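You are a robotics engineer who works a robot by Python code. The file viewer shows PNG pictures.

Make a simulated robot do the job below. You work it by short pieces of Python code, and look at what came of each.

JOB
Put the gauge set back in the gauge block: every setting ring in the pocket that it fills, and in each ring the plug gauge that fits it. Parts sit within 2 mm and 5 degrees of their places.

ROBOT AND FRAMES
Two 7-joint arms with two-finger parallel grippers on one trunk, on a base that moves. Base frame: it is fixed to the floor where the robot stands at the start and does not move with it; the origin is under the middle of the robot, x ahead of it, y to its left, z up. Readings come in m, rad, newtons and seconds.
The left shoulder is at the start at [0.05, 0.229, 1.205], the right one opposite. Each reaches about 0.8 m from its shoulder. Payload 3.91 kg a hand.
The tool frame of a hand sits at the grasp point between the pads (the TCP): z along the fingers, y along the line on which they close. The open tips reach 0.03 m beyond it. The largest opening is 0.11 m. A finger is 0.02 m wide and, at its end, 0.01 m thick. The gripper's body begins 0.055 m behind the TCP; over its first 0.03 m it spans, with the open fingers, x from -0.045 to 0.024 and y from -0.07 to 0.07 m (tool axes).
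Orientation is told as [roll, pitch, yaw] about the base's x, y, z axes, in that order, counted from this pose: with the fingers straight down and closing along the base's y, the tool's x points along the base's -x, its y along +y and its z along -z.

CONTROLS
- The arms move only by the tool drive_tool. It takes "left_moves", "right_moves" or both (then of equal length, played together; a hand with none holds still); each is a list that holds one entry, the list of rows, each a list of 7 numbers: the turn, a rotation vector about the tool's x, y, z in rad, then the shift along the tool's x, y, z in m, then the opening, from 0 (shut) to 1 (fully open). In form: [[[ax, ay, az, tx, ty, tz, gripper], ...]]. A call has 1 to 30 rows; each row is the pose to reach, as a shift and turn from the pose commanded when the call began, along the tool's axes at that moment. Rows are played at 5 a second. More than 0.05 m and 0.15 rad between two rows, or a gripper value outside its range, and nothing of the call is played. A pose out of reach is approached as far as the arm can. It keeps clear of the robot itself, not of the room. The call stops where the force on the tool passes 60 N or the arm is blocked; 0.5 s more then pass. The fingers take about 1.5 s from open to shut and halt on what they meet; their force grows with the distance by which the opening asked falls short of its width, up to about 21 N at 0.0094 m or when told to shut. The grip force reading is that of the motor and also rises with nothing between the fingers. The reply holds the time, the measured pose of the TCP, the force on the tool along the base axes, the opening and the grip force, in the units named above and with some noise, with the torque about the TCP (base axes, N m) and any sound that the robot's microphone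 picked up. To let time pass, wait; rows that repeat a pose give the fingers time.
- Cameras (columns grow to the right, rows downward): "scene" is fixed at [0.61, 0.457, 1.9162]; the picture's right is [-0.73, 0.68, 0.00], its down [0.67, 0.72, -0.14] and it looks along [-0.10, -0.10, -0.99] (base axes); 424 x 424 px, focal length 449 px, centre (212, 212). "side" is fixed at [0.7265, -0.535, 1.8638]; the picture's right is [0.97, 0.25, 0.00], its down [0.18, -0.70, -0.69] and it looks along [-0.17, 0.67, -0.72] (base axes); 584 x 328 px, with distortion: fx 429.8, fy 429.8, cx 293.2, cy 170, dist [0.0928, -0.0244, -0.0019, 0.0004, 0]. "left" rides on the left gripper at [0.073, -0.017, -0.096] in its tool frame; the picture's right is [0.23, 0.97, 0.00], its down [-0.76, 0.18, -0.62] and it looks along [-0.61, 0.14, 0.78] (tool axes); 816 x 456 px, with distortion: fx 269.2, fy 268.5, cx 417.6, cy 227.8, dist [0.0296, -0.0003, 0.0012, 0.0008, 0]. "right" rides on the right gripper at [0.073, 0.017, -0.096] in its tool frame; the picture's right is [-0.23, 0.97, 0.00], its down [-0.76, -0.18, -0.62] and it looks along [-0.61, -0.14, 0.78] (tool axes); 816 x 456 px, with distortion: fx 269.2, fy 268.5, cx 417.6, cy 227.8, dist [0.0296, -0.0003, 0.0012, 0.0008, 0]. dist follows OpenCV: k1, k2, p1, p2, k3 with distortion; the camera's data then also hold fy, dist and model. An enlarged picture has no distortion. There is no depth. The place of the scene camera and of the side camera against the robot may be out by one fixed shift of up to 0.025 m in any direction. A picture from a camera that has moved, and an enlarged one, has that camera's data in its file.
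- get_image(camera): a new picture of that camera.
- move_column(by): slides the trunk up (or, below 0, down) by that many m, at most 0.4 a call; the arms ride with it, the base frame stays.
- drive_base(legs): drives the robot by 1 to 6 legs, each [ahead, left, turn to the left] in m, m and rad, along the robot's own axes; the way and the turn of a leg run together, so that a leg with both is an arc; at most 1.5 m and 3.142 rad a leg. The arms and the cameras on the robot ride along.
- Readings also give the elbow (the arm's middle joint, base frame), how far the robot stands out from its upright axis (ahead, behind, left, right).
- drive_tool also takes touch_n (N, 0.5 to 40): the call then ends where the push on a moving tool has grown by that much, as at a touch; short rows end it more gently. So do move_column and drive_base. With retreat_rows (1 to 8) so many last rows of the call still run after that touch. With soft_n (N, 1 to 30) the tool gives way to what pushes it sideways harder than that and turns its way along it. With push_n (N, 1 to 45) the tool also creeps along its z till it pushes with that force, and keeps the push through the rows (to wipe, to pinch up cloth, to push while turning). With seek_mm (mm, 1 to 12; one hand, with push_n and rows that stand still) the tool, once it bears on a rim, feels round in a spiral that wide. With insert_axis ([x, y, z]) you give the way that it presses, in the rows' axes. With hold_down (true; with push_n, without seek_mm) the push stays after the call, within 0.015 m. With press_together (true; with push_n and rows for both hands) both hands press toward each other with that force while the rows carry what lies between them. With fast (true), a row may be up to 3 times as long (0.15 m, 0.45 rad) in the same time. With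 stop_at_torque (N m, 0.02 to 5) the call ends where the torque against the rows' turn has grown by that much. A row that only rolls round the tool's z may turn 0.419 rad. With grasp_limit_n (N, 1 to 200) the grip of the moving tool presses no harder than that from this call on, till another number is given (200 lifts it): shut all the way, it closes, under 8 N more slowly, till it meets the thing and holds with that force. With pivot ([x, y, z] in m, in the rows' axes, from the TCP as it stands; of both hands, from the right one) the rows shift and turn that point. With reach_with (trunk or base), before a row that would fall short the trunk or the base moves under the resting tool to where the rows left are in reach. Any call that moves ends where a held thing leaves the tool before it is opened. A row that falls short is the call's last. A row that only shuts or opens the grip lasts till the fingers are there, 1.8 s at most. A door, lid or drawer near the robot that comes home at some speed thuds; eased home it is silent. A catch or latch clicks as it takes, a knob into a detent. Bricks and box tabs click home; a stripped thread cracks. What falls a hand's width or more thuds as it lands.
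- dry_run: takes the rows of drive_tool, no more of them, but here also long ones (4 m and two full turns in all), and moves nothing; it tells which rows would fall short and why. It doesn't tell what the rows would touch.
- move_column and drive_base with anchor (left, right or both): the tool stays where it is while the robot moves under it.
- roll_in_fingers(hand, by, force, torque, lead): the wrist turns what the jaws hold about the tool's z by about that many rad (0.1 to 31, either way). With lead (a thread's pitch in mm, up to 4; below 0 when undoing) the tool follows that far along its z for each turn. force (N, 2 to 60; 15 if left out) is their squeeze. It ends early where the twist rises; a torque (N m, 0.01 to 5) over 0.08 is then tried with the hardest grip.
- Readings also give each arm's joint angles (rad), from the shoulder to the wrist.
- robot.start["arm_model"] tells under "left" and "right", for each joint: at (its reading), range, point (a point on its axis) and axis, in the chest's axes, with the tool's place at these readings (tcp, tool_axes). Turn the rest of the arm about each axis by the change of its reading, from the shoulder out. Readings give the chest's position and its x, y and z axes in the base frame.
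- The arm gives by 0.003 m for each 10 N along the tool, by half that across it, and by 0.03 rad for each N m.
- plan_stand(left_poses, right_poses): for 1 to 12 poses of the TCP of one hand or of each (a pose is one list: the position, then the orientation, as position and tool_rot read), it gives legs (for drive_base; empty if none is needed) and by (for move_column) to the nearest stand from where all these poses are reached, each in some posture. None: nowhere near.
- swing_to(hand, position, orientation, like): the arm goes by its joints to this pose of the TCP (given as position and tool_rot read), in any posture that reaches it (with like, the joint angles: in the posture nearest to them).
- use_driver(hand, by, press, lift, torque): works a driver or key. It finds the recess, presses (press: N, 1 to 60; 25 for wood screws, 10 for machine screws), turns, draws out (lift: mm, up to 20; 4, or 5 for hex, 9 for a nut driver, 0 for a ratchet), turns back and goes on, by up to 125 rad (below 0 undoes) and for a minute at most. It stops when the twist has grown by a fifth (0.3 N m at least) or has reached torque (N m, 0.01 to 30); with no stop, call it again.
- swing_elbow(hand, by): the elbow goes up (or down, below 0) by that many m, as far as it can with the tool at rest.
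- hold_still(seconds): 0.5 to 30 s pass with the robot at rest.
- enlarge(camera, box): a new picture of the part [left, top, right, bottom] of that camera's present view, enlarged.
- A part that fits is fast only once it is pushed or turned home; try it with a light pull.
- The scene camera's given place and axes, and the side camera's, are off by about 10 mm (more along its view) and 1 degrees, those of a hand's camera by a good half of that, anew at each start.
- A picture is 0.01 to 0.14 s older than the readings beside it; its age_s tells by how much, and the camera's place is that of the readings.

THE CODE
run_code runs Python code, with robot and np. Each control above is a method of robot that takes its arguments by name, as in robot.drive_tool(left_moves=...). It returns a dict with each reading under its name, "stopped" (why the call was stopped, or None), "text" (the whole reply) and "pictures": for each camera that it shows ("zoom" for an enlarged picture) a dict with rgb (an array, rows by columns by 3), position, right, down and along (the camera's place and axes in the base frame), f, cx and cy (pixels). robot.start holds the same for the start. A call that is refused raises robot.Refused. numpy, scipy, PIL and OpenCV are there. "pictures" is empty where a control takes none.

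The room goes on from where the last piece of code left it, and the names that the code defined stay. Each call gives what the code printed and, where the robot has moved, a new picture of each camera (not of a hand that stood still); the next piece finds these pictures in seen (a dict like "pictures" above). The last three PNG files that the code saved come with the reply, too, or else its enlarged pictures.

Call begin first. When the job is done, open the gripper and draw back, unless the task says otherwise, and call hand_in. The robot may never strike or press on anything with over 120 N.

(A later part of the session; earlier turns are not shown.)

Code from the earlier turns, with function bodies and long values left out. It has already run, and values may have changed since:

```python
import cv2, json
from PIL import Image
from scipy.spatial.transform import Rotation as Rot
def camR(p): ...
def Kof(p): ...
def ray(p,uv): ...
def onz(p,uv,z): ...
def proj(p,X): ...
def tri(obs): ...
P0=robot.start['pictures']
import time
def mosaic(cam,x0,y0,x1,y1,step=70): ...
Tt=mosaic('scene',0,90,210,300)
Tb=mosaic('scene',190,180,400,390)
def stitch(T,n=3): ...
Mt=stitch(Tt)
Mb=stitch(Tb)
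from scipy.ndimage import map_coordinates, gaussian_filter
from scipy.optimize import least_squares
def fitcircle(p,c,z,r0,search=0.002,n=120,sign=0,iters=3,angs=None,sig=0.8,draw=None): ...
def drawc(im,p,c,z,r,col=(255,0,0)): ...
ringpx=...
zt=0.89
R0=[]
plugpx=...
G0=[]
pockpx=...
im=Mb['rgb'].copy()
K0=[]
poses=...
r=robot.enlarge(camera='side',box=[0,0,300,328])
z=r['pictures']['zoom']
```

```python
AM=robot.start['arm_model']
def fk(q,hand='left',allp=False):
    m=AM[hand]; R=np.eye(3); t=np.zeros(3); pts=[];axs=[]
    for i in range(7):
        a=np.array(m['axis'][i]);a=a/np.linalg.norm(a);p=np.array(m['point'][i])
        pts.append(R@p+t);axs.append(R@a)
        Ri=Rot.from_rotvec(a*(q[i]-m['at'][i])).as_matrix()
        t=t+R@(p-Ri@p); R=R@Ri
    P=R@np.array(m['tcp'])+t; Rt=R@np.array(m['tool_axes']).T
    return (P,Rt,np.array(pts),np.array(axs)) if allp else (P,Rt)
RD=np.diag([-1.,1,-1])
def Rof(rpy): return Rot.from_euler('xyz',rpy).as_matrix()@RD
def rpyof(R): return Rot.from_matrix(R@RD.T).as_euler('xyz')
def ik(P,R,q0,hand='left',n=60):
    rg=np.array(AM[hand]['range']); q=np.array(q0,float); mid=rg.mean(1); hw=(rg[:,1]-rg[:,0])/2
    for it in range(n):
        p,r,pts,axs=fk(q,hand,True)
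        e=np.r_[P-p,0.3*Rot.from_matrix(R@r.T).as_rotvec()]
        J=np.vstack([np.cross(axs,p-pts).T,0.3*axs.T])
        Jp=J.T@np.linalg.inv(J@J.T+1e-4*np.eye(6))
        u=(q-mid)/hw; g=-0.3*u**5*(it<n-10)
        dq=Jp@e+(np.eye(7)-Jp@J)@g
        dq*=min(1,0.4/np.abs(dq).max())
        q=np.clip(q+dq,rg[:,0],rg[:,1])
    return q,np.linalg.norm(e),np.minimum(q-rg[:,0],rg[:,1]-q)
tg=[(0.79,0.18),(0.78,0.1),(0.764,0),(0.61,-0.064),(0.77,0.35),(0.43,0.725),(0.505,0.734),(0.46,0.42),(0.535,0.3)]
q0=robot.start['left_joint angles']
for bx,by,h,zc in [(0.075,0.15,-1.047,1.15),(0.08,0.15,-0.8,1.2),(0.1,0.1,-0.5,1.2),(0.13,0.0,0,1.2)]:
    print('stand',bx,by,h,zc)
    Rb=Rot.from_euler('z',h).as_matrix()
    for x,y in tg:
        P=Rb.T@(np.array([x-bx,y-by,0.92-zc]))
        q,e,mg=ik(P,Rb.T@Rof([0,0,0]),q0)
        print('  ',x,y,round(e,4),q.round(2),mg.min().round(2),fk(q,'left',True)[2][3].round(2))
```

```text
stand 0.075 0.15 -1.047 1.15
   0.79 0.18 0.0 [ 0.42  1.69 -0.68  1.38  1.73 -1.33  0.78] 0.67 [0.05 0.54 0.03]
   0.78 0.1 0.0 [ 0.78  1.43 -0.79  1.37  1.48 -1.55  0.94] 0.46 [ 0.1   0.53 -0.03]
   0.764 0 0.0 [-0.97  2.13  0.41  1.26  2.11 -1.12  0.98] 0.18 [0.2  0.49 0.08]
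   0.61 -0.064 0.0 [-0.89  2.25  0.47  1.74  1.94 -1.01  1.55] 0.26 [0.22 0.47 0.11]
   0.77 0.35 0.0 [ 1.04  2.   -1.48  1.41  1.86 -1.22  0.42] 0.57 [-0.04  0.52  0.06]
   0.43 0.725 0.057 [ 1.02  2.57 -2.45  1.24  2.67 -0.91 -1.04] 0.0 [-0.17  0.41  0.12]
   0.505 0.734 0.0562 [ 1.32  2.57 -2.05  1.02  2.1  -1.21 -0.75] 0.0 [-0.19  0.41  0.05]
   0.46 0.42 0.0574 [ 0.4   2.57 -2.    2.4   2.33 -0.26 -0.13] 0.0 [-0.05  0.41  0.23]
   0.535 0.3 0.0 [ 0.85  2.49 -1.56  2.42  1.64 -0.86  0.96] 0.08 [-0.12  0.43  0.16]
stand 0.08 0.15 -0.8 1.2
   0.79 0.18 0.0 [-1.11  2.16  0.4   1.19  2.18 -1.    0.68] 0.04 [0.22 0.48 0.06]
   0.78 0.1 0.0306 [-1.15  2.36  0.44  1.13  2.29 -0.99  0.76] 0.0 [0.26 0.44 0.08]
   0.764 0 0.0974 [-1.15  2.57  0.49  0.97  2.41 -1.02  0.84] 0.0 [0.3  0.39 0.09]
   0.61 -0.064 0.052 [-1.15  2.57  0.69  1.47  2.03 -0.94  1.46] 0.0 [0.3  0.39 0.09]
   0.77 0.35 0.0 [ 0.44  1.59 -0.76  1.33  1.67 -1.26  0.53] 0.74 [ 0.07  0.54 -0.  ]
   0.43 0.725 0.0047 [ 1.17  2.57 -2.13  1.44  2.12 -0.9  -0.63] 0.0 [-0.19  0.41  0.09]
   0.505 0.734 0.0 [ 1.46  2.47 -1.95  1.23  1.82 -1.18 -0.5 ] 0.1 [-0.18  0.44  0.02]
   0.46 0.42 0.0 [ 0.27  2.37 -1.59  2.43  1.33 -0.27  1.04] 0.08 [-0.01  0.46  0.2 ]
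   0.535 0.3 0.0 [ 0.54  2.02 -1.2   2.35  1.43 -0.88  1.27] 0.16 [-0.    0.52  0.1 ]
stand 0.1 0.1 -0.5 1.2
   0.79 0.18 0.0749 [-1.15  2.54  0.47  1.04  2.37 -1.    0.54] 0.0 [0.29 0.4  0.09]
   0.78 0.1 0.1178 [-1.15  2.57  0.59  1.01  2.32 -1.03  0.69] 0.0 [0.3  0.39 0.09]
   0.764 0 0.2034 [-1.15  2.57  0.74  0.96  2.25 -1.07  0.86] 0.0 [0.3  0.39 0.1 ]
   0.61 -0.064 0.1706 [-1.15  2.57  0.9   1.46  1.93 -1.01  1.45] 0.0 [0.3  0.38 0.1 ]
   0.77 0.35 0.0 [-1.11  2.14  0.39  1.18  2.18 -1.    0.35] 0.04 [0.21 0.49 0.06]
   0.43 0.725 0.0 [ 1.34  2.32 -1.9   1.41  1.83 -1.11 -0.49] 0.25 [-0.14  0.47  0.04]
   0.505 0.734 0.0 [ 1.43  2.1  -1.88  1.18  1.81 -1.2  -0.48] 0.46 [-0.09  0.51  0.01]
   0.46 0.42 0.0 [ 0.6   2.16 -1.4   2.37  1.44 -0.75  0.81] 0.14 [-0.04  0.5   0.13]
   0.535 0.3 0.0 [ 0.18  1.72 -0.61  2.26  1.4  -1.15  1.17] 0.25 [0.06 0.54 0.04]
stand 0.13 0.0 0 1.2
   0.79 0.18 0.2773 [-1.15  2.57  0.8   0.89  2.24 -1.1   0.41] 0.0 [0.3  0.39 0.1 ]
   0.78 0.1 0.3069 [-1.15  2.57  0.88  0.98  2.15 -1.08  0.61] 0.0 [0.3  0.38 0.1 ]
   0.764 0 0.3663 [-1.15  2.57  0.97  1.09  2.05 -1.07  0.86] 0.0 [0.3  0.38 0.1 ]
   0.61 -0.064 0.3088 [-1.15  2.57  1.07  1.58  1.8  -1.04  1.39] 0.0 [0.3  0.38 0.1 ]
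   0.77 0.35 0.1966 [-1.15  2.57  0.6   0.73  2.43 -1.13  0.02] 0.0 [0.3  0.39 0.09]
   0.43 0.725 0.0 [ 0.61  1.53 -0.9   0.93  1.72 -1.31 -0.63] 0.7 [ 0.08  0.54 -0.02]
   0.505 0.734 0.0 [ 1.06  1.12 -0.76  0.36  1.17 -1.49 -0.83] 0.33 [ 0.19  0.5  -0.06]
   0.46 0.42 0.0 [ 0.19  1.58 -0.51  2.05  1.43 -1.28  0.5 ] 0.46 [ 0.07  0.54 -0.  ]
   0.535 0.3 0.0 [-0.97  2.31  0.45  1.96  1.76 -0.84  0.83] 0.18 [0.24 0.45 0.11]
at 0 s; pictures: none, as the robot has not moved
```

```python
seeds=[[1.3,0.8,-0.9,1.3,1.2,-1.5,0],[1.0,1.4,-1.0,1.5,1.5,-1.4,0.3],[1.6,0.3,-1.2,1.4,1.3,-1.8,0],[1.4,2,-1.8,1.3,1.8,-1.2,-0.5]]
def best(P,R):
    out=[]
    for s in seeds:
        q,e,mg=ik(P,R,s)
        if e<1e-3: out.append((np.min(mg),q))
    return max(out,key=lambda a:a[0]) if out else (-1,np.zeros(7))
for bx,by,h,zc in [(0.08,0.15,-0.8,1.2),(0.1,0.12,-0.6,1.2),(0.11,0.12,-0.6,1.15),(0.12,0.08,-0.4,1.15),(0.14,0.0,0,1.15)]:
    print('stand',bx,by,h,zc)
    Rb=Rot.from_euler('z',h).as_matrix()
    for x,y in tg:
        P=Rb.T@(np.array([x-bx,y-by,0.92-zc]))
        m,q=best(P,Rb.T@Rof([0,0,0]))
        print('  ',x,y,q.round(2),round(m,2),fk(q,'left',True)[2][3].round(2))
```

```text
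stand 0.08 0.15 -0.8 1.2
   0.79 0.18 [ 1.21  1.19 -1.34  1.19  1.49 -1.42  0.8 ] 0.59 [ 0.18  0.51 -0.04]
   0.78 0.1 [ 1.28  1.01 -1.4   1.12  1.46 -1.44  0.91] 0.57 [ 0.23  0.48 -0.05]
   0.764 0 [ 1.33  0.73 -1.42  0.92  1.43 -1.46  0.98] 0.55 [ 0.29  0.42 -0.05]
   0.61 -0.064 [ 1.36  0.72 -1.54  1.46  1.43 -1.45  1.55] 0.56 [ 0.29  0.42 -0.05]
   0.77 0.35 [ 0.59  1.59 -0.9   1.33  1.66 -1.27  0.53] 0.74 [ 0.07  0.54 -0.  ]
   0.43 0.725 [0. 0. 0. 0. 0. 0. 0.] -1 [ 0.07  0.23 -0.31]
   0.505 0.734 [ 1.45  2.46 -1.95  1.23  1.83 -1.18 -0.5 ] 0.1 [-0.18  0.44  0.02]
   0.46 0.42 [ 0.29  2.37 -1.59  2.43  1.34 -0.28  1.03] 0.08 [-0.01  0.46  0.2 ]
   0.535 0.3 [ 0.75  1.99 -1.34  2.35  1.4  -0.97  1.25] 0.16 [-0.02  0.52  0.08]
stand 0.1 0.12 -0.6 1.2
   0.79 0.18 [ 1.3   0.95 -1.41  1.13  1.46 -1.44  0.77] 0.56 [ 0.24  0.47 -0.05]
   0.78 0.1 [ 1.33  0.77 -1.44  1.05  1.44 -1.46  0.88] 0.55 [ 0.28  0.43 -0.05]
   0.764 0 [ 1.36  0.48 -1.43  0.83  1.41 -1.47  0.94] 0.54 [ 0.33  0.36 -0.06]
   0.61 -0.064 [ 1.39  0.5  -1.58  1.4   1.43 -1.45  1.51] 0.56 [ 0.33  0.36 -0.05]
   0.77 0.35 [ 1.11  1.35 -1.29  1.29  1.52 -1.38  0.53] 0.62 [ 0.13  0.53 -0.03]
   0.43 0.725 [ 1.25  2.43 -1.97  1.46  1.93 -1.01 -0.52] 0.13 [-0.16  0.44  0.06]
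   0.505 0.734 [ 1.45  2.26 -1.9   1.25  1.79 -1.2  -0.46] 0.31 [-0.13  0.48  0.02]
   0.46 0.42 [ 0.61  2.26 -1.52  2.42  1.38 -0.66  0.88] 0.09 [-0.05  0.48  0.15]
   0.535 0.3 [ 0.79  1.77 -1.24  2.32  1.37 -1.15  1.22] 0.19 [0.02 0.54 0.03]
stand 0.11 0.12 -0.6 1.15
   0.79 0.18 [ 1.43  1.01 -1.48  1.23  1.51 -1.52  0.82] 0.49 [ 0.23  0.48 -0.02]
   0.78 0.1 [ 1.46  0.82 -1.51  1.16  1.51 -1.52  0.94] 0.49 [ 0.27  0.44 -0.02]
   0.764 0 [ 1.47  0.54 -1.51  0.95  1.5  -1.53  1.01] 0.48 [ 0.32  0.37 -0.03]
   0.61 -0.064 [ 1.52  0.51 -1.63  1.47  1.54 -1.49  1.56] 0.52 [ 0.33  0.36 -0.01]
   0.77 0.35 [ 1.23  1.41 -1.3   1.38  1.53 -1.5   0.56] 0.51 [ 0.12  0.53 -0.02]
   0.43 0.725 [ 1.15  2.51 -1.85  1.52  1.98 -1.09 -0.55] 0.05 [-0.17  0.43  0.09]
   0.505 0.734 [ 1.33  2.33 -1.75  1.31  1.83 -1.27 -0.47] 0.24 [-0.14  0.47  0.04]
   0.46 0.42 [ 0.9   2.43 -1.52  2.5   1.56 -0.94  0.69] 0.01 [-0.12  0.45  0.14]
   0.535 0.3 [ 0.83  1.87 -1.11  2.4   1.51 -1.25  1.19] 0.11 [0.   0.53 0.06]
stand 0.12 0.08 -0.4 1.15
   0.79 0.18 [ 1.46  0.76 -1.51  1.08  1.51 -1.52  0.72] 0.48 [ 0.29  0.43 -0.02]
   0.78 0.1 [ 1.47  0.58 -1.52  1.01  1.5  -1.53  0.83] 0.48 [ 0.32  0.38 -0.03]
   0.764 0 [ 1.47  0.3  -1.49  0.79  1.47 -1.54  0.89] 0.47 [ 0.35  0.3  -0.03]
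   0.61 -0.064 [ 1.53  0.34 -1.64  1.41  1.55 -1.48  1.48] 0.52 [ 0.35  0.31 -0.01]
   0.77 0.35 [ 1.39  1.15 -1.43  1.22  1.51 -1.52  0.47] 0.49 [ 0.19  0.5  -0.02]
   0.43 0.725 [ 1.25  2.27 -1.71  1.43  1.85 -1.23 -0.51] 0.3 [-0.13  0.48  0.06]
   0.505 0.734 [ 1.23  2.04 -1.64  1.19  1.86 -1.28 -0.5 ] 0.53 [-0.07  0.51  0.04]
   0.46 0.42 [ 0.92  2.2  -1.37  2.41  1.57 -1.07  0.65] 0.11 [-0.08  0.49  0.1 ]
   0.535 0.3 [ 0.97  1.62 -1.14  2.31  1.48 -1.42  1.1 ] 0.21 [0.06 0.54 0.01]
stand 0.14 0.0 0 1.15
   0.79 0.18 [ 1.45  0.14 -1.33  0.45  1.32 -1.56  0.31] 0.42 [ 0.36  0.25 -0.03]
   0.78 0.1 [ 1.46 -0.02 -1.34  0.41  1.31 -1.56  0.42] 0.38 [ 0.36  0.2  -0.03]
   0.764 0 [0. 0. 0. 0. 0. 0. 0.] -1 [ 0.07  0.23 -0.31]
   0.61 -0.064 [ 1.53  0.02 -1.64  1.28  1.55 -1.49  1.26] 0.42 [ 0.36  0.21 -0.02]
   0.77 0.35 [ 1.45  0.5  -1.4   0.61  1.42 -1.55  0.1 ] 0.46 [ 0.33  0.36 -0.03]
   0.43 0.725 [ 0.64  1.63 -0.88  1.02  1.74 -1.39 -0.61] 0.61 [0.06 0.54 0.01]
   0.505 0.734 [ 1.28  1.28 -1.26  0.57  1.5  -1.52 -0.72] 0.48 [ 0.15  0.52 -0.02]
   0.46 0.42 [ 0.95  1.65 -1.12  2.12  1.52 -1.4   0.48] 0.39 [0.05 0.54 0.01]
   0.535 0.3 [ 1.39  1.19 -1.5   2.04  1.47 -1.52  0.84] 0.48 [ 0.18  0.51 -0.02]
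at 0 s; pictures: none, as the robot has not moved
```

```python
print(onz(P0['scene'],[(230.6,103)],0.45),tri([(P0['scene'],(232,103)),(P0['side'],(197,268))]))
L=[robot.hold_still(seconds=0.5) for i in range(8)]
for k in ['left_position','left_tool_rot','left_joint angles','robot x, y, heading','chest position','left_contact_force']:
    A=np.array([l[k] for l in L]); print(k,A.mean(0),A.std(0))
last=L[-1]
def pose(r,h='left'): return np.array(r[h+'_position']),Rof(r[h+'_tool_rot'])
def mkrows(p0,R0,p1,R1,g,step=0.03,rstep=0.12,nmin=1,ease=True):
    d=R0.T@(p1-p0); rv=Rot.from_matrix(R0.T@R1).as_rotvec()
    n=int(max(nmin,np.ceil(np.linalg.norm(d)/step),np.ceil(np.linalg.norm(rv)/rstep)))
    return [list(rv*k/n)+list(d*k/n)+[g] for k in range(1,n+1)]
p,R=pose(last,'right')
rows=mkrows(p,R,np.array([0.17,-0.43,1.17]),Rof([0,0,-0.9]),1.0)
print(len(rows)); print(robot.dry_run(right_moves=[rows])['text'])
```

```text
[[0.1615 0.0693 0.45  ]] (array([0.2182, 0.1163, 0.6091]), [array([-2.2,  2.9]), array([-3.2, -0.9])])
left_position [0.3157 0.388  1.2058] [0. 0. 0.]
left_tool_rot [ 0.    -0.001  0.001] [0. 0. 0.]
left_joint angles [ 0.204  2.068  0.138  2.002  2.166 -1.667  0.443] [0. 0. 0. 0. 0. 0. 0.]
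robot x, y, heading [-0.0022 -0.0019 -0.008 ] [0. 0. 0.]
chest position [-0.0008  0.0005  1.2046] [0. 0. 0.]
left_contact_force [-0.3125 -0.075  -0.35  ] [0.3822 0.463  0.469 ]
17
right hand would fall short: row 13, 14, 15, 16, 17 (row 13: joint 6 at its end (1 is at the shoulder); short by 0.008 m and 0.017 rad; another posture of the arm reaches the last pose; with reach_with the robot looks for a place from which the rows are in reach)
at 4 s; pictures: scene, side
```

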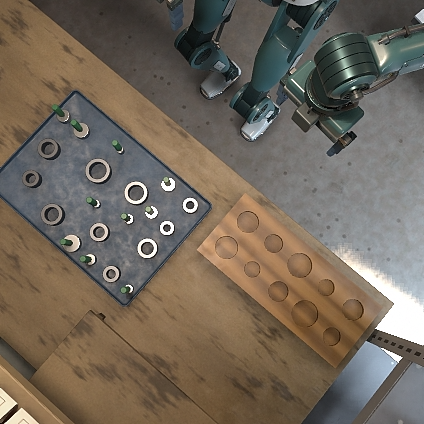

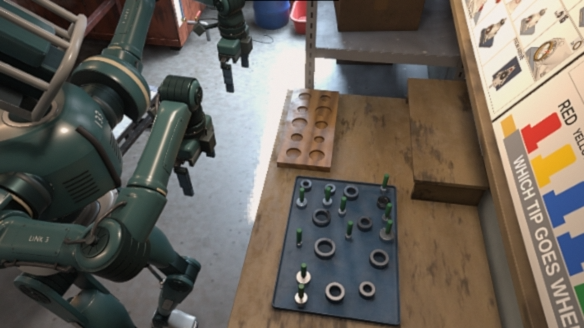

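```python
p,R=pose(last,'right')
rows=mkrows(p,R,np.array([0.22,-0.48,1.08]),Rof([0,0,-0.9]),1.0)
t=robot.dry_run(right_moves=[rows])['text'];print(t)
if 'short' not in t or 'no ' in t:
    last=robot.drive_tool(right_moves=[rows]); print(last['text'])
```

```text
every row is in reach
time: 8.3
left_position: [0.3166, 0.3873, 1.2061]
left_tool_rot: [0.0, -0.001, 0.001]
left_contact_force: [1.4, 0.3, 1.5]
left_moment: [-0.03, 0.01, 0.02]
left_width: 0.11
left_finger_force: 0.1
left_joint angles: [0.206, 2.058, 0.129, 2.012, 2.154, -1.66, 0.449]
left_elbow: [0.0386, 0.5038, 1.3601]
right_position: [0.2168, -0.4822, 1.0833]
right_tool_rot: [-0.001, 0.005, -0.898]
right_contact_force: [0.9, -0.1, 0.3]
right_moment: [0.02, 0.07, -0.01]
right_width: 0.1101
right_finger_force: 0.0
right_joint angles: [1.574, 2.049, -1.34, 2.208, -1.426, 1.761, -2.072]
right_elbow: [-0.0743, -0.5148, 1.2135]
right joints allow a turn about the tool's z of: [5.061, -0.873]
trunk travel left (down, up): [-0.425, 0.078]
robot x, y, heading: [-0.0022, -0.0019, -0.008]
stands out: [0.36, 0.295, 0.574, 0.571]
chest position: [0.0016, 0.0009, 1.2109]
chest axes: [[1.0, 0.0, -0.0002], [0.0, 1.0, 0.0], [0.0002, 0.0, 1.0]]
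at 8 s; pictures: scene, right, side
```

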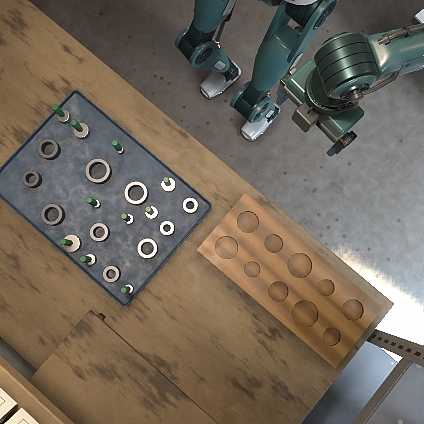

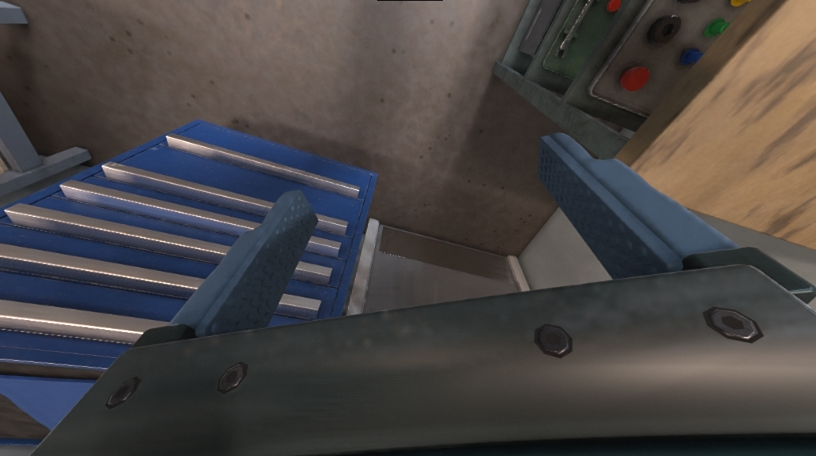

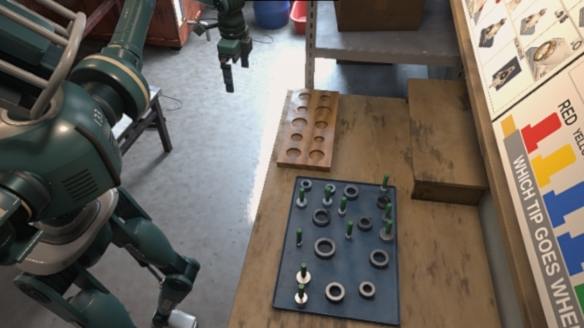

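```python
last=robot.drive_base(legs=[[0.0,0.06,0],[0,0,-0.38]]); print(last['stopped'],last['robot x, y, heading'],last['chest position'],last['chest axes'])
h=np.arctan2(last['chest axes'][0][1],last['chest axes'][0][0]); c=np.array(last['chest position'])
d=np.array([0.105,0.06])-c[:2]
last=robot.drive_base(legs=[[d[0]*np.cos(h)+d[1]*np.sin(h),-d[0]*np.sin(h)+d[1]*np.cos(h),0]],touch_n=10); print(last['text'])
```

```text
None [0.0004, 0.0612, -0.368] [-0.001, 0.0592, 1.2124] [[0.9331, -0.3595, 0.0], [0.3595, 0.9331, -0.0001], [0.0001, 0.0001, 1.0]]
time: 13.2
left_position: [0.5367, 0.3097, 1.2053]
left_tool_rot: [0.0, 0.001, -0.368]
left_contact_force: [0.4, 0.0, 0.4]
left_moment: [0.01, 0.03, -0.02]
left_width: 0.11
left_finger_force: 0.1
left_joint angles: [0.206, 2.054, 0.126, 2.016, 2.15, -1.658, 0.45]
left_elbow: [0.3199, 0.5132, 1.3575]
right_position: [0.1344, -0.4642, 1.084]
right_tool_rot: [0.001, 0.004, -1.263]
right_contact_force: [0.7, 0.2, -0.2]
right_moment: [-0.05, 0.04, 0.02]
right_width: 0.1101
right_finger_force: 0.1
right_joint angles: [1.573, 2.049, -1.346, 2.213, -1.431, 1.756, -2.07]
right_elbow: [-0.1496, -0.3901, 1.2144]
trunk travel left (down, up): [-0.432, 0.071]
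robot x, y, heading: [0.1063, 0.0622, -0.365]
stands out: [0.361, 0.295, 0.575, 0.57]
chest position: [0.1045, 0.0619, 1.2125]
chest axes: [[0.9331, -0.3595, -0.0009], [0.3595, 0.9331, -0.0006], [0.001, 0.0003, 1.0]]
at 13 s; pictures: scene, right, left, side
```

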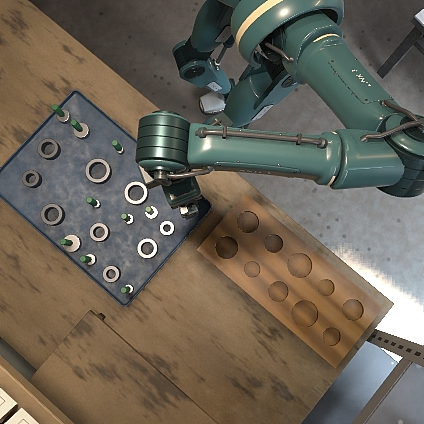

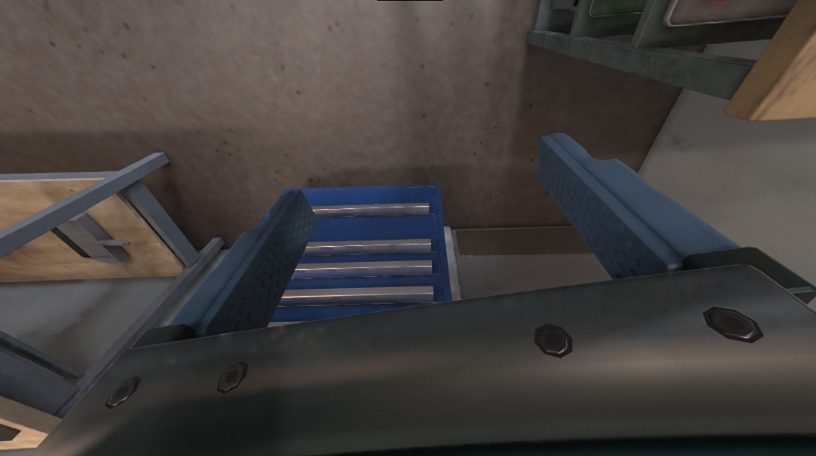

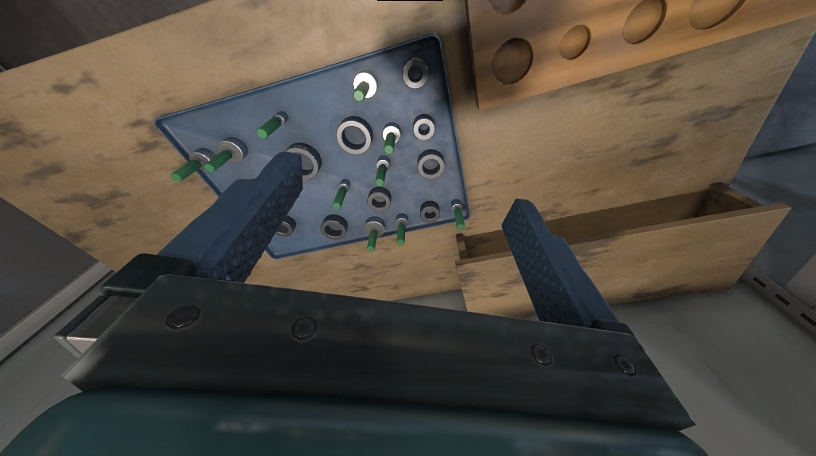

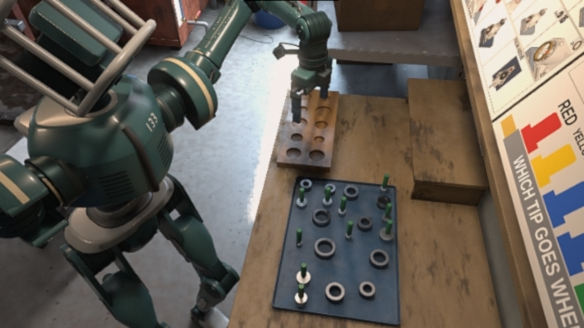

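```python
def dry(p1,rpy,g=1.0):
    p,R=pose(last)
    rows=mkrows(p,R,np.array(p1,float),Rof(rpy),g,step=0.04)
    return robot.dry_run(left_moves=[rows])['text']
for x,y in tg:
    print(x,y,dry([x,y,0.92],[0,0,0]))
```

```text
0.79 0.18 left hand would fall short: row 10, 11 (row 10: joint 1, 2 at its end (1 is at the shoulder); short by 0.02 m and 0.017 rad; another posture of the arm reaches the last pose; with reach_with the robot looks for a place from which the rows are in reach)
0.78 0.1 left hand would fall short: row 9, 10, 11 (row 9: joint 1, 2 at its end (1 is at the shoulder); short by 0.012 m and 0.017 rad; another posture of the arm reaches the last pose; with reach_with the robot looks for a place from which the rows are in reach)
0.764 0 left hand would fall short: row 9, 10, 11, 12 (row 9: joint 1, 2 at its end (1 is at the shoulder); short by 0.026 m and 0.017 rad; another posture of the arm reaches the last pose; with reach_with the robot looks for a place from which the rows are in reach)
0.61 -0.064 left hand would fall short: row 9, 10, 11, 12 (row 9: joint 1, 2 at its end (1 is at the shoulder); short by 0.018 m and 0.017 rad; another posture of the arm reaches the last pose; with reach_with the robot looks for a place from which the rows are in reach)
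0.77 0.35 left hand would fall short: row 10 (row 10: joint 1, 2, 5 at its end (1 is at the shoulder); short by 0.01 m and 0.017 rad; another posture of the arm reaches the last pose; with reach_with the robot looks for a place from which the rows are in reach)
0.43 0.725 every row is in reach
0.505 0.734 every row is in reach
0.46 0.42 every row is in reach
0.535 0.3 every row is in reach
at 13 s; pictures: scene, side
```

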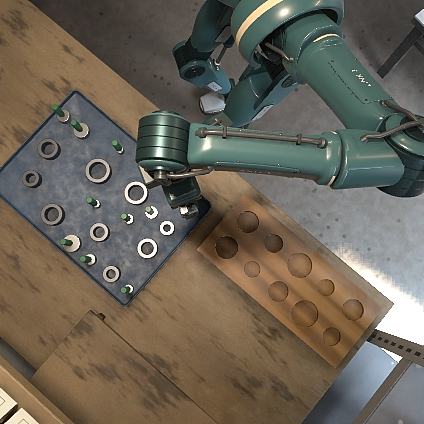

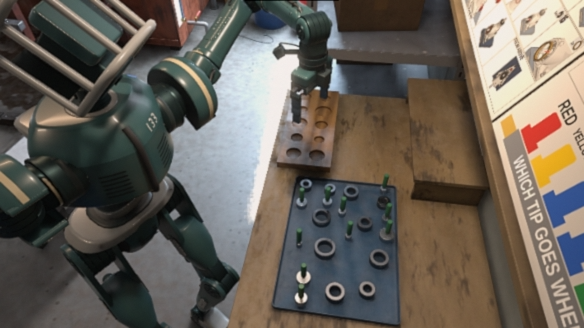

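```python
def chestT(r):
    return np.array(r['chest position']),np.array(r['chest axes']).T
cp,cR=chestT(last)
P=np.array([0.56,0.28,1.12])
q,e,mg=ik(cR.T@(P-cp),cR.T@Rof([0,0,0]),[1.4,1.4,-1.3,1.9,1.5,-1.5,0.8]);print(q,e,mg)
qa=np.array(last['left_joint angles'])
for s in np.linspace(0,1,6):
    p_,R_,pts,_=fk(qa+(q-qa)*s,'left',True);print(cR@p_+cp,rpyof(cR@R_),cR@pts[3]+cp)
last=robot.swing_to(hand='left',position=list(P),orientation=[0,0,0],like=list(q));print(last['text'])
for x,y in tg:
    print(x,y,dry([x,y,0.92],[0,0,0]))
```

```text
[ 1.7754  1.4335 -1.4477  2.087   1.7598 -1.8383  1.0483] 2.1680372687897397e-16 [1.1917 1.1321 1.118  0.4263 1.1025 0.1689 1.9537]
[0.5374 0.3105 1.2058] [-0.0005  0.0025 -0.3685] [0.3221 0.5165 1.3594]
[0.534  0.3442 1.1818] [-0.0725 -0.0042 -0.1757] [0.3054 0.5424 1.3134]
[0.5345 0.3491 1.1523] [-0.1342  0.0217 -0.0631] [0.3103 0.5535 1.2673]
[0.5404 0.332  1.1286] [-0.1513  0.0487 -0.0171] [0.3332 0.5511 1.2327]
[0.5496 0.3047 1.1174] [-0.1071  0.0477 -0.007 ] [0.3662 0.5384 1.2181]
[0.56 0.28 1.12] [ 0.  0. -0.] [0.3991 0.52   1.2271]
time: 16.5
left_position: [0.5592, 0.2798, 1.12]
left_tool_rot: [-0.002, -0.004, -0.004]
left_contact_force: [0.3, -0.2, -0.2]
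left_moment: [0.03, -0.01, 0.02]
left_width: 0.11
left_finger_force: 0.0
left_joint angles: [1.086, 1.401, -0.757, 2.105, 1.674, -1.894, 1.051]
left_elbow: [0.4011, 0.5182, 1.2149]
right_position: [0.1338, -0.4651, 1.0829]
right_tool_rot: [0.001, 0.004, -1.263]
right_contact_force: [-0.2, 0.1, 0.0]
right_moment: [-0.01, -0.02, 0.0]
right_width: 0.1101
right_finger_force: 0.0
right_joint angles: [1.688, 2.053, -1.482, 2.224, -1.494, 1.759, -2.07]
right_elbow: [-0.1516, -0.3883, 1.2168]
trunk travel left (down, up): [-0.432, 0.071]
robot x, y, heading: [0.106, 0.0622, -0.365]
stands out: [0.395, 0.295, 0.599, 0.569]
chest position: [0.1025, 0.0619, 1.2291]
chest axes: [[0.9331, -0.3595, -0.0001], [0.3595, 0.9331, 0.0001], [0.0001, -0.0001, 1.0]]
0.79 0.18 every row is in reach
0.78 0.1 every row is in reach
0.764 0 every row is in reach
0.61 -0.064 every row is in reach
0.77 0.35 every row is in reach
0.43 0.725 every row is in reach
0.505 0.734 every row is in reach
0.46 0.42 every row is in reach
0.535 0.3 every row is in reach
at 17 s; pictures: scene, left, side
```

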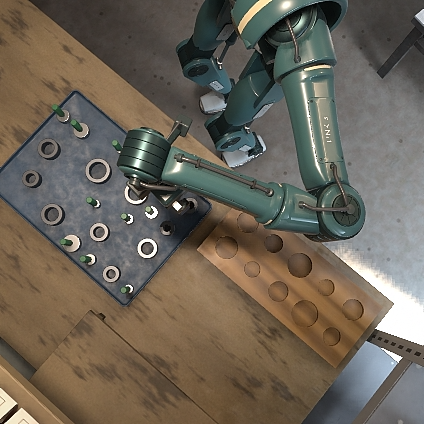

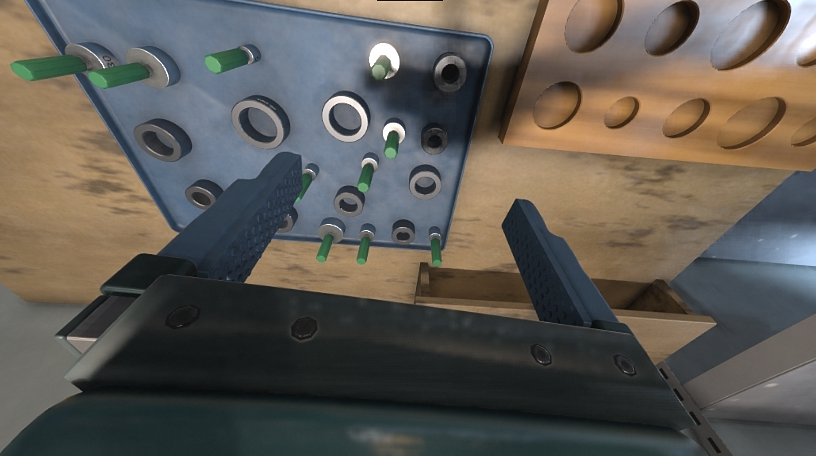

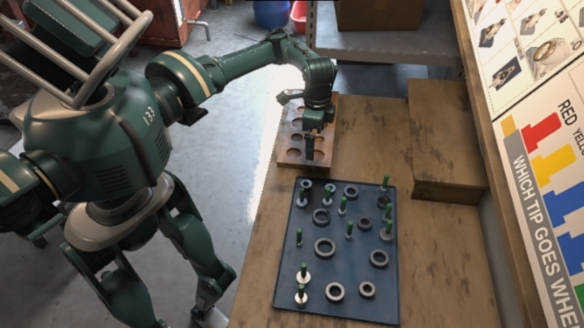

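```python
def drive(rows,**kw):
    global last
    last=robot.drive_tool(left_moves=[rows],**kw); return last
grip=1.0
def goto(p1,rpy=None,g=None,step=0.03,nmin=1,R1=None,check=True,**kw):
    global grip
    if g is not None: grip=g
    p,R=pose(last)
    if R1 is None: R1=R if rpy is None else Rof(rpy)
    rows=mkrows(p,R,np.array(p1,float),R1,grip,step=step,nmin=nmin)
    assert len(rows)<=30,len(rows)
    if check and len(rows)>2:
        t=robot.dry_run(left_moves=[rows])['text']
        if 'every row' not in t: raise Exception(t)
    r=drive(rows,**kw)
    if r['stopped'] and 'touch_n' not in kw: raise Exception(r['text'])
    return r
def survey():
    T=[]
    for x in (0,272,544):
        for y in (0,152):
            T.append(robot.enlarge(camera='left',box=[x,y,x+272,y+152])['pictures']['zoom'])
    return T
T=survey()
for t in T: print({a:b for a,b in t.items() if a!='rgb'},t['rgb'].shape)
print({a:b for a,b in seen['left'].items() if a!='rgb'})
M=stitch(T,2);Image.fromarray(M['rgb']).save('a.png')
```

```text
{'position': array([0.4859, 0.2622, 1.2142]), 'right': array([-0.2233,  0.9748, -0.0033]), 'down': array([0.761 , 0.1765, 0.6242]), 'along': array([ 0.609 ,  0.1369, -0.7813]), 'f': 808.1, 'cx': 1212.9, 'cy': 669.6, 'age_s': 0.042} (453, 816, 3)
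{'position': array([0.4859, 0.2622, 1.2142]), 'right': array([-0.2233,  0.9748, -0.0033]), 'down': array([0.761 , 0.1765, 0.6242]), 'along': array([ 0.609 ,  0.1369, -0.7813]), 'f': 807.7, 'cx': 1213.9, 'cy': 226.1, 'age_s': 0.042} (453, 816, 3)
{'position': array([0.4859, 0.2622, 1.2142]), 'right': array([-0.2233,  0.9748, -0.0033]), 'down': array([0.761 , 0.1765, 0.6242]), 'along': array([ 0.609 ,  0.1369, -0.7813]), 'f': 814.7, 'cx': 436.8, 'cy': 679.1, 'age_s': 0.042} (453, 816, 3)
{'position': array([0.4859, 0.2622, 1.2142]), 'right': array([-0.2233,  0.9748, -0.0033]), 'down': array([0.761 , 0.1765, 0.6242]), 'along': array([ 0.609 ,  0.1369, -0.7813]), 'f': 801.0, 'cx': 436.3, 'cy': 225.9, 'age_s': 0.042} (453, 816, 3)
{'position': array([0.4859, 0.2622, 1.2142]), 'right': array([-0.2233,  0.9748, -0.0033]), 'down': array([0.761 , 0.1765, 0.6242]), 'along': array([ 0.609 ,  0.1369, -0.7813]), 'f': 807.7, 'cx': -340.0, 'cy': 669.4, 'age_s': 0.042} (453, 816, 3)
{'position': array([0.4859, 0.2622, 1.2142]), 'right': array([-0.2233,  0.9748, -0.0033]), 'down': array([0.761 , 0.1765, 0.6242]), 'along': array([ 0.609 ,  0.1369, -0.7813]), 'f': 806.8, 'cx': -342.9, 'cy': 226.1, 'age_s': 0.042} (453, 816, 3)
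{'position': array([0.4859, 0.2622, 1.2142]), 'right': array([-0.2233,  0.9748, -0.0033]), 'down': array([0.761 , 0.1765, 0.6242]), 'along': array([ 0.609 ,  0.1369, -0.7813]), 'f': 269.2, 'cx': 417.6, 'cy': 227.8, 'fy': 268.5, 'dist': array([ 0.0296, -0.0003,  0.0012,  0.0008,  0.    ]), 'model': 'radial', 'age_s': 0.042}
at 17 s; pictures: none, as the robot has not moved
```

```python
ringsz=[30,22,40,36,18,16,28,25,20,32]; plugsz=[30,36,16,32,28,22,18,40,25,20]; pocksz=[30,22,36,18,28,32,16,25,40,20]
S={}
for s,(c,ro,ri) in zip(ringsz,R0): S['R%d'%s]=c
for s,(c,ro) in zip(plugsz,G0): S['G%d'%s]=c
for s,(c,ro) in zip(pocksz,K0): S['K%d'%s]=c
pk={'R36':(345,116),'R40':(260,121),'R18':(450,71),'R16':(434,139),'R28':(425,182),'R25':(349,201),'R20':(403,231),'R30':(160,141),'R22':(202,196),'K32':(557,105),'K16':(621,112),'K25':(686,118),'K40':(752,123),'K30':(595,24),'K22':(672,28)}
pl=seen['left']
def f(x): return np.concatenate([proj(pl,np.r_[S[k]+x[:2],x[2] if k[0]=='R' else x[3]])[0]-np.array(v) for k,v in pk.items()])
o=least_squares(f,[0,0,0.89,0.89]);print(o.x,o.fun.reshape(-1,2).round(1))
```

```text
[-0.0064  0.0049  0.8769  0.8827] [[ 1.   0.2]
 [-0.2  0.5]
 [ 0.1  0.5]
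 [ 0.4 -0.2]
 [ 0.1  1.1]
 [-0.5  0.9]
 [-0.1  2.7]
 [ 0.6 -2.4]
 [ 0.5 -1.8]
 [ 0.1  0.7]
 [ 1.2  0.5]
 [ 0.9  1. ]
 [-1.1  2.3]
 [-1.6 -4.6]
 [-0.8  0.3]]
at 17 s; pictures: none, as the robot has not moved
```

```python
W={k:np.r_[v+o.x[:2],0.88] for k,v in S.items()}
def rad(k):
    n=int(k[1:]); return {'R':n+16.4,'G':n-0.7,'K':n+21.1}[k[0]]/2000
def rawcam(r=None):
    r=r or last
    if 'left' in r['pictures']: return r['pictures']['left']
    return robot.get_image(camera='left')['pictures']['left']
def zoomat(pl,c,r,cam='left',mg=1.35):
    th=np.linspace(0,6.283,24); X=np.c_[c[0]+r*mg*np.cos(th),c[1]+r*mg*np.sin(th),np.full(24,c[2])]
    if (((X-pl['position'])@pl['along'])<0.03).any(): return None
    uv=proj(pl,X); lo=uv.min(0);hi=uv.max(0);m=(lo+hi)/2
    H,Wd=pl['rgb'].shape[:2]
    h=max(H/6,hi[1]-lo[1],(hi[0]-lo[0])*H/Wd); w=h*Wd/H
    if w>Wd or not(0<m[0]<Wd and 0<m[1]<H): return None
    x0=np.clip(m[0]-w/2,0,Wd-w);y0=np.clip(m[1]-h/2,0,H-h)
    return robot.enlarge(camera=cam,box=[int(x0),int(y0),int(x0+w),int(y0+h)])['pictures']['zoom']
goto([0.47,0.45,1.0],[0,0,0.11]); print(last['text'])
pl=rawcam()
ims=[zoomat(pl,W[k],rad(k))['rgb'] for k in ['K30','K32','K16','R18']]
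print([i.shape for i in ims])
def grid(ims,nc=2):
    h=max(i.shape[0] for i in ims);w=max(i.shape[1] for i in ims)
    G=np.zeros((h*int(np.ceil(len(ims)/nc)),w*nc,3),np.uint8)
    for n,i in enumerate(ims): G[n//nc*h:n//nc*h+i.shape[0],n%nc*w:n%nc*w+i.shape[1]]=i
    return G
Image.fromarray(grid(ims)).save('a.png')
```

```text
time: 18.6
left_position: [0.4714, 0.448, 0.9984]
left_tool_rot: [-0.002, 0.004, 0.117]
left_contact_force: [0.0, -0.3, 0.2]
left_moment: [0.0, -0.02, -0.01]
left_width: 0.11
left_finger_force: 0.0
left_joint angles: [0.906, 2.135, -1.335, 2.211, 1.655, -1.098, 0.581]
left_elbow: [0.2236, 0.5527, 1.3237]
right_position: [0.1338, -0.465, 1.0831]
right_tool_rot: [0.003, 0.004, -1.263]
right_contact_force: [-0.4, 0.3, 0.4]
right_moment: [-0.01, 0.01, -0.04]
right_width: 0.1101
right_finger_force: 0.0
right_joint angles: [1.688, 2.053, -1.48, 2.224, -1.492, 1.761, -2.07]
right_elbow: [-0.1516, -0.3883, 1.2168]
left joints allow a turn about the tool's z of: [3.491, -2.443]
trunk travel left (down, up): [-0.449, 0.054]
robot x, y, heading: [0.106, 0.0622, -0.365]
stands out: [0.295, 0.295, 0.562, 0.569]
chest position: [0.1025, 0.062, 1.2286]
chest axes: [[0.9331, -0.3596, 0.0], [0.3596, 0.9331, 0.0], [0.0, 0.0, 1.0]]
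[(453, 816, 3), (453, 816, 3), (453, 816, 3), (453, 816, 3)]
at 19 s; pictures: scene, left, side, a.png
```

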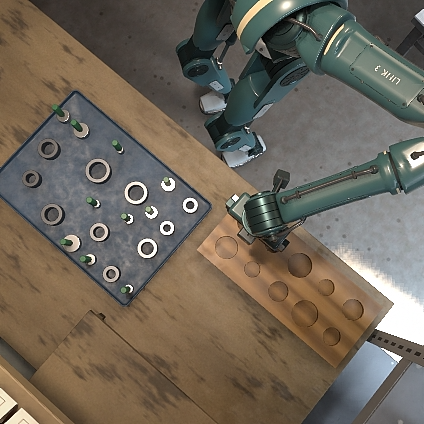

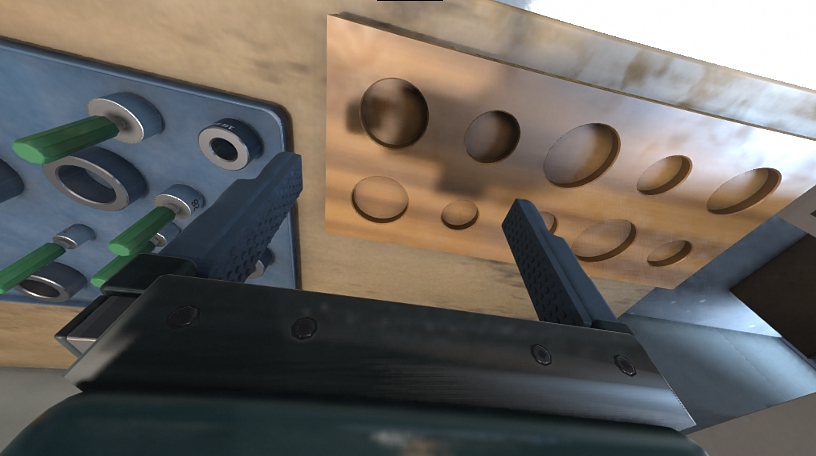

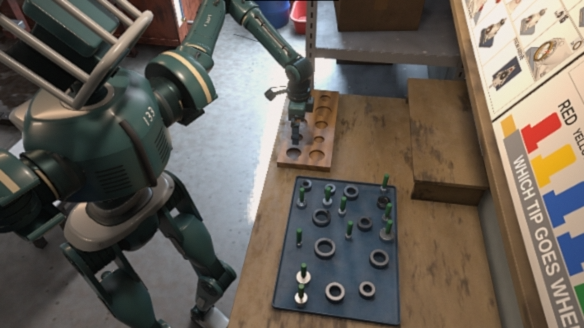

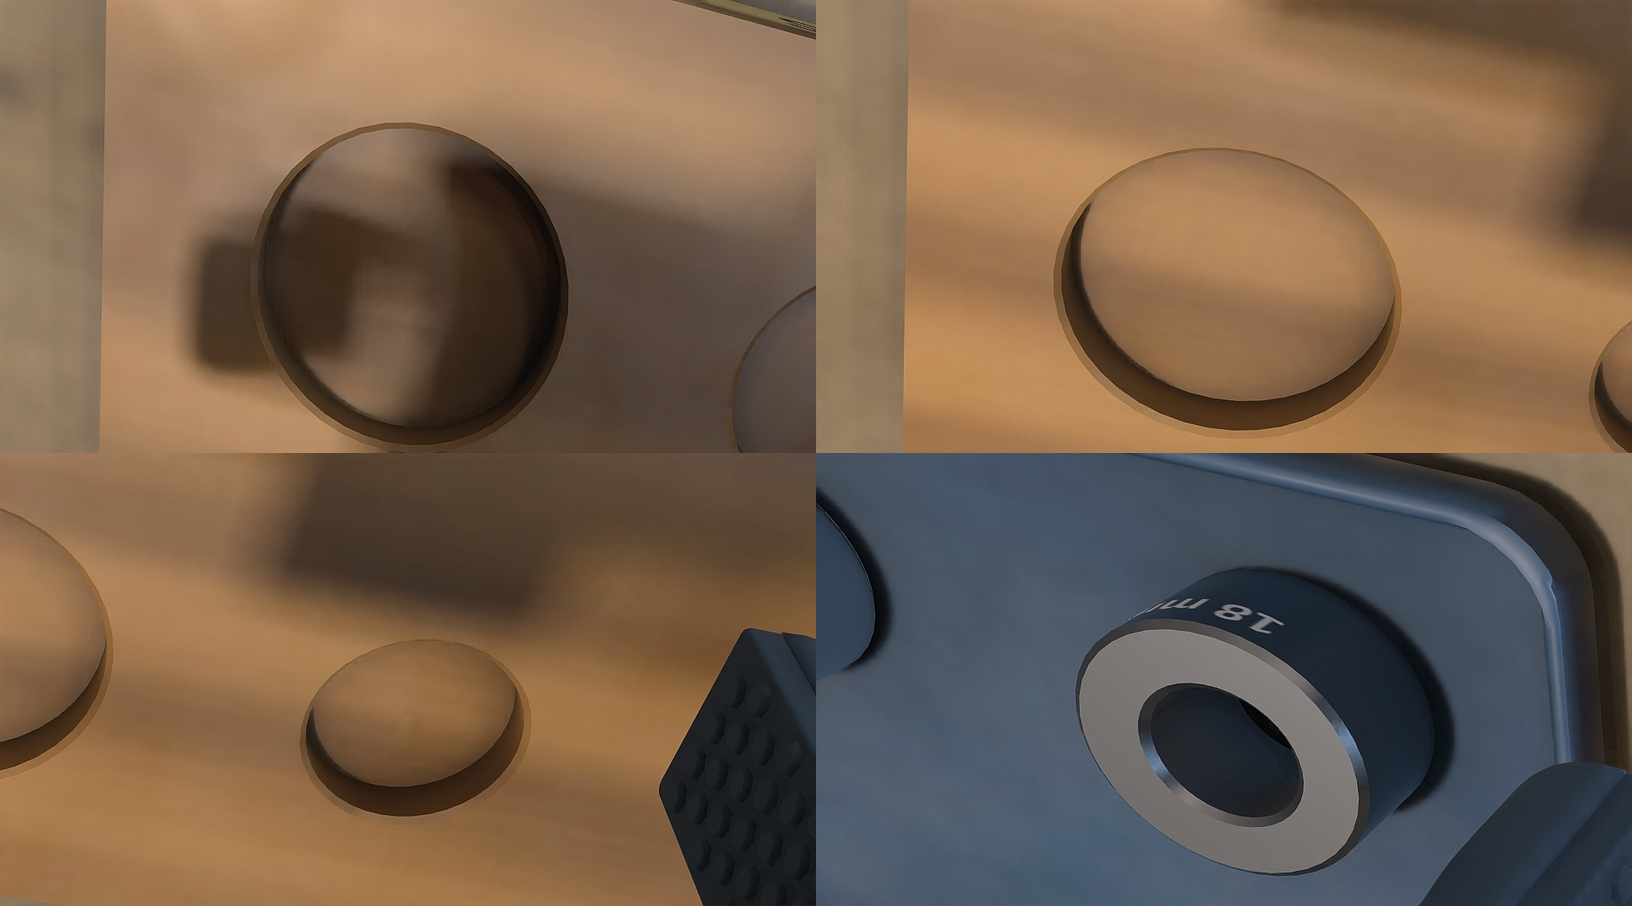

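```python
# circle models: list of (diameter offset mm, dz mm)
MOD={'R':[(15.95,0),(2.0,0)],'K':[(20.4,0),(18.8,-0.8)],'G':[(-1.4,0)]}
def circles(k):
    n=int(k[1:]); return [((n+a)/2000,dz/1000) for a,dz in MOD[k[0]]]
def fproj(p,X):
    c=(X-p['position'])@np.linalg.inv(camR(p)).T
    return np.stack([p['f']*c[...,0]/c[...,2]+p['cx'],p['f']*c[...,1]/c[...,2]+p['cy']],-1)
def samp(img,uv):
    sh=uv.shape[:-1]; u=uv.reshape(-1,2)
    v=np.stack([map_coordinates(img[...,k],[u[:,1]-.5,u[:,0]-.5],order=1,mode='nearest') for k in range(img.shape[2])],-1)
    return v.reshape(sh+(img.shape[2],))
def locate(p,k,c0,search=0.006,circ=None,fixz=False,dzs=(0,),nth=144):
    circ=circ or circles(k); c=np.array(c0,float)
    L=np.log(p['rgb'].astype(np.float32)+12)
    th=np.linspace(0,2*np.pi,nth,endpoint=False); U=np.c_[np.cos(th),np.sin(th)]
    # coarse: rectified gradient correlation
    best=None
    for dz in dzs:
        v=c-p['position']; cc=c+v/v[2]*dz
        res=0.00015; n=int((circ[0][0]+search+0.002)/res)
        ax=np.arange(-n,n+1)*res
        X=np.stack(np.broadcast_arrays(cc[0]+ax[None,:],cc[1]+ax[:,None],cc[2]),-1)
        uv=fproj(p,X).astype(np.float32)-0.5
        I=cv2.remap(cv2.GaussianBlur(L,(0,0),0.7),uv[...,0],uv[...,1],cv2.INTER_LINEAR,borderMode=cv2.BORDER_REPLICATE)
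        I=cv2.GaussianBlur(I,(0,0),1.0)
        gx=cv2.Sobel(I,cv2.CV_32F,1,0)/8;gy=cv2.Sobel(I,cv2.CV_32F,0,1)/8
        a=(gx*gx).sum(2);b=(gx*gy).sum(2);d=(gy*gy).sum(2);nn=a+d+0.015**2
        a/=nn;b/=nn;d/=nn
        m=int(search/res); sc=np.zeros((2*m+1,2*m+1),np.float32)
        for r,dzz in circ:
            off=-(v[:2]/v[2])*dzz
            for u in U:
                i=int(round((r*u[1]+off[1])/res))+n;j=int(round((r*u[0]+off[0])/res))+n
                sl=(slice(i-m,i+m+1),slice(j-m,j+m+1))
                q=a[sl]*u[0]**2+2*b[sl]*u[0]*u[1]+d[sl]*u[1]**2
                sc+=q*q
        i,j=np.unravel_index(sc.argmax(),sc.shape)
        if best is None or sc.max()>best[0]: best=(sc.max(),cc+np.array([(j-m)*res,(i-m)*res,0]))
    c=best[1]
    Ls=cv2.GaussianBlur(L,(0,0),0.7)
    for w in (0.0004,0.0003,0.00025):
        E=[]
        for ci,(r,dzz) in enumerate(circ):
            rr=r+np.linspace(-w,w,21)
            X=np.concatenate([c[:2]+U[:,None,:]*rr[None,:,None],np.full((nth,21,1),c[2]+dzz)],-1)
            uv=fproj(p,X); g=np.linalg.norm(np.gradient(samp(Ls,uv),axis=1),axis=2)/(rr[1]-rr[0])*1e-4
            kk=g.argmax(1); ar=np.arange(nth)
            e=uv[ar,kk]; H,Wd=L.shape[:2]
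            ok=(kk>0)&(kk<20)&(g.max(1)>0.006)&(e[:,0]>2)&(e[:,0]<Wd-2)&(e[:,1]>2)&(e[:,1]<H-2)
            E+= [(ci,)+tuple(x) for x in e[ok]]
        E=np.array(E)
        if len(E)<20: return None
        ci=E[:,0].astype(int); V=ray(p,E[:,1:]); R_=np.array([x[0] for x in circ])[ci]; DZ=np.array([x[1] for x in circ])[ci]
        def res_(x):
            z=c[2] if fixz else x[2]
            Q=p['position']+V*((z+DZ-p['position'][2])/V[:,2])[:,None]
            return np.hypot(Q[:,0]-x[0],Q[:,1]-x[1])-R_
        f=least_squares(res_,c,loss='cauchy',f_scale=0.00008); c=f.x if not fixz else np.r_[f.x[:2],c[2]]
    ok=np.abs(f.fun)<0.00015
    Vc=V@np.linalg.inv(camR(p)).T
    return dict(k=k,c=c,q=ok.sum()/(nth*len(circ)),rms=f.fun[ok].std(),ci=ci[ok],Vc=Vc[ok],uv=E[ok,1:],med=[np.median(f.fun[ci==i]) if (ci==i).any() else 0 for i in range(len(circ))])
def show(p,m):
    im=p['rgb'].copy()
    if m is not None:
        for u in m['uv']: cv2.circle(im,(int(u[0]),int(u[1])),1,(255,0,0),-1)
        cv2.putText(im,'%s %.2f'%(m['k'],m['q']),(5,25),0,0.8,(255,255,0),2)
    return im
ims=[]
for k in ['K30','K32','K16','R18','K22','K36','R36','G32']:
    z=zoomat(pl,W[k],rad(k)); t0=time.time(); m=locate(z,k,W[k],dzs=(-0.008,-0.004,0,0.004,0.008))
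    print(k,m['c'],m['c']-W[k],round(m['q'],2),m['rms']*1e3,np.array(m['med'])*1e3,round(time.time()-t0,1)); ims.append(show(z,m))
Image.fromarray(grid(ims)).save('a.png')
```

```text
K30 [0.4641 0.4284 0.8756] [ 0.0068  0.002  -0.0044] 0.5 0.08307377338011594 [-0.0239  0.0229] 0.3
K32 [0.5437 0.4391 0.8713] [ 0.0101  0.0037 -0.0087] 0.32 0.07808475566224349 [-0.1079  0.0459] 0.3
K16 [0.5336 0.517  0.8717] [ 0.0088  0.0055 -0.0083] 0.36 0.08376244256680072 [ 0.0311 -0.0246] 0.2
R18 [0.5256 0.3161 0.8891] [-0.0025  0.0091  0.0091] 0.42 0.08605908150472098 [ 0.0016 -0.008 ] 0.2
K22 [0.4527 0.5041 0.8882] [0.0042 0.0014 0.0082] 0.65 0.061416829638141456 [ 0.1287 -0.0266] 0.2
K36 [0.4433 0.5796 0.8875] [0.0036 0.0009 0.0075] 0.52 0.07578186072425233 [ 0.0965 -0.021 ] 0.3
R36 [0.5977 0.2064 0.8885] [-0.003   0.0073  0.0085] 0.45 0.08873363100529646 [ 0.0157 -0.0265] 0.2
G32 [0.5421 0.2217 0.8702] [ 0.01   -0.0148 -0.0098] 0.45 0.07962158098865912 [-0.0028] 0.1
at 19 s; pictures: a.png
```

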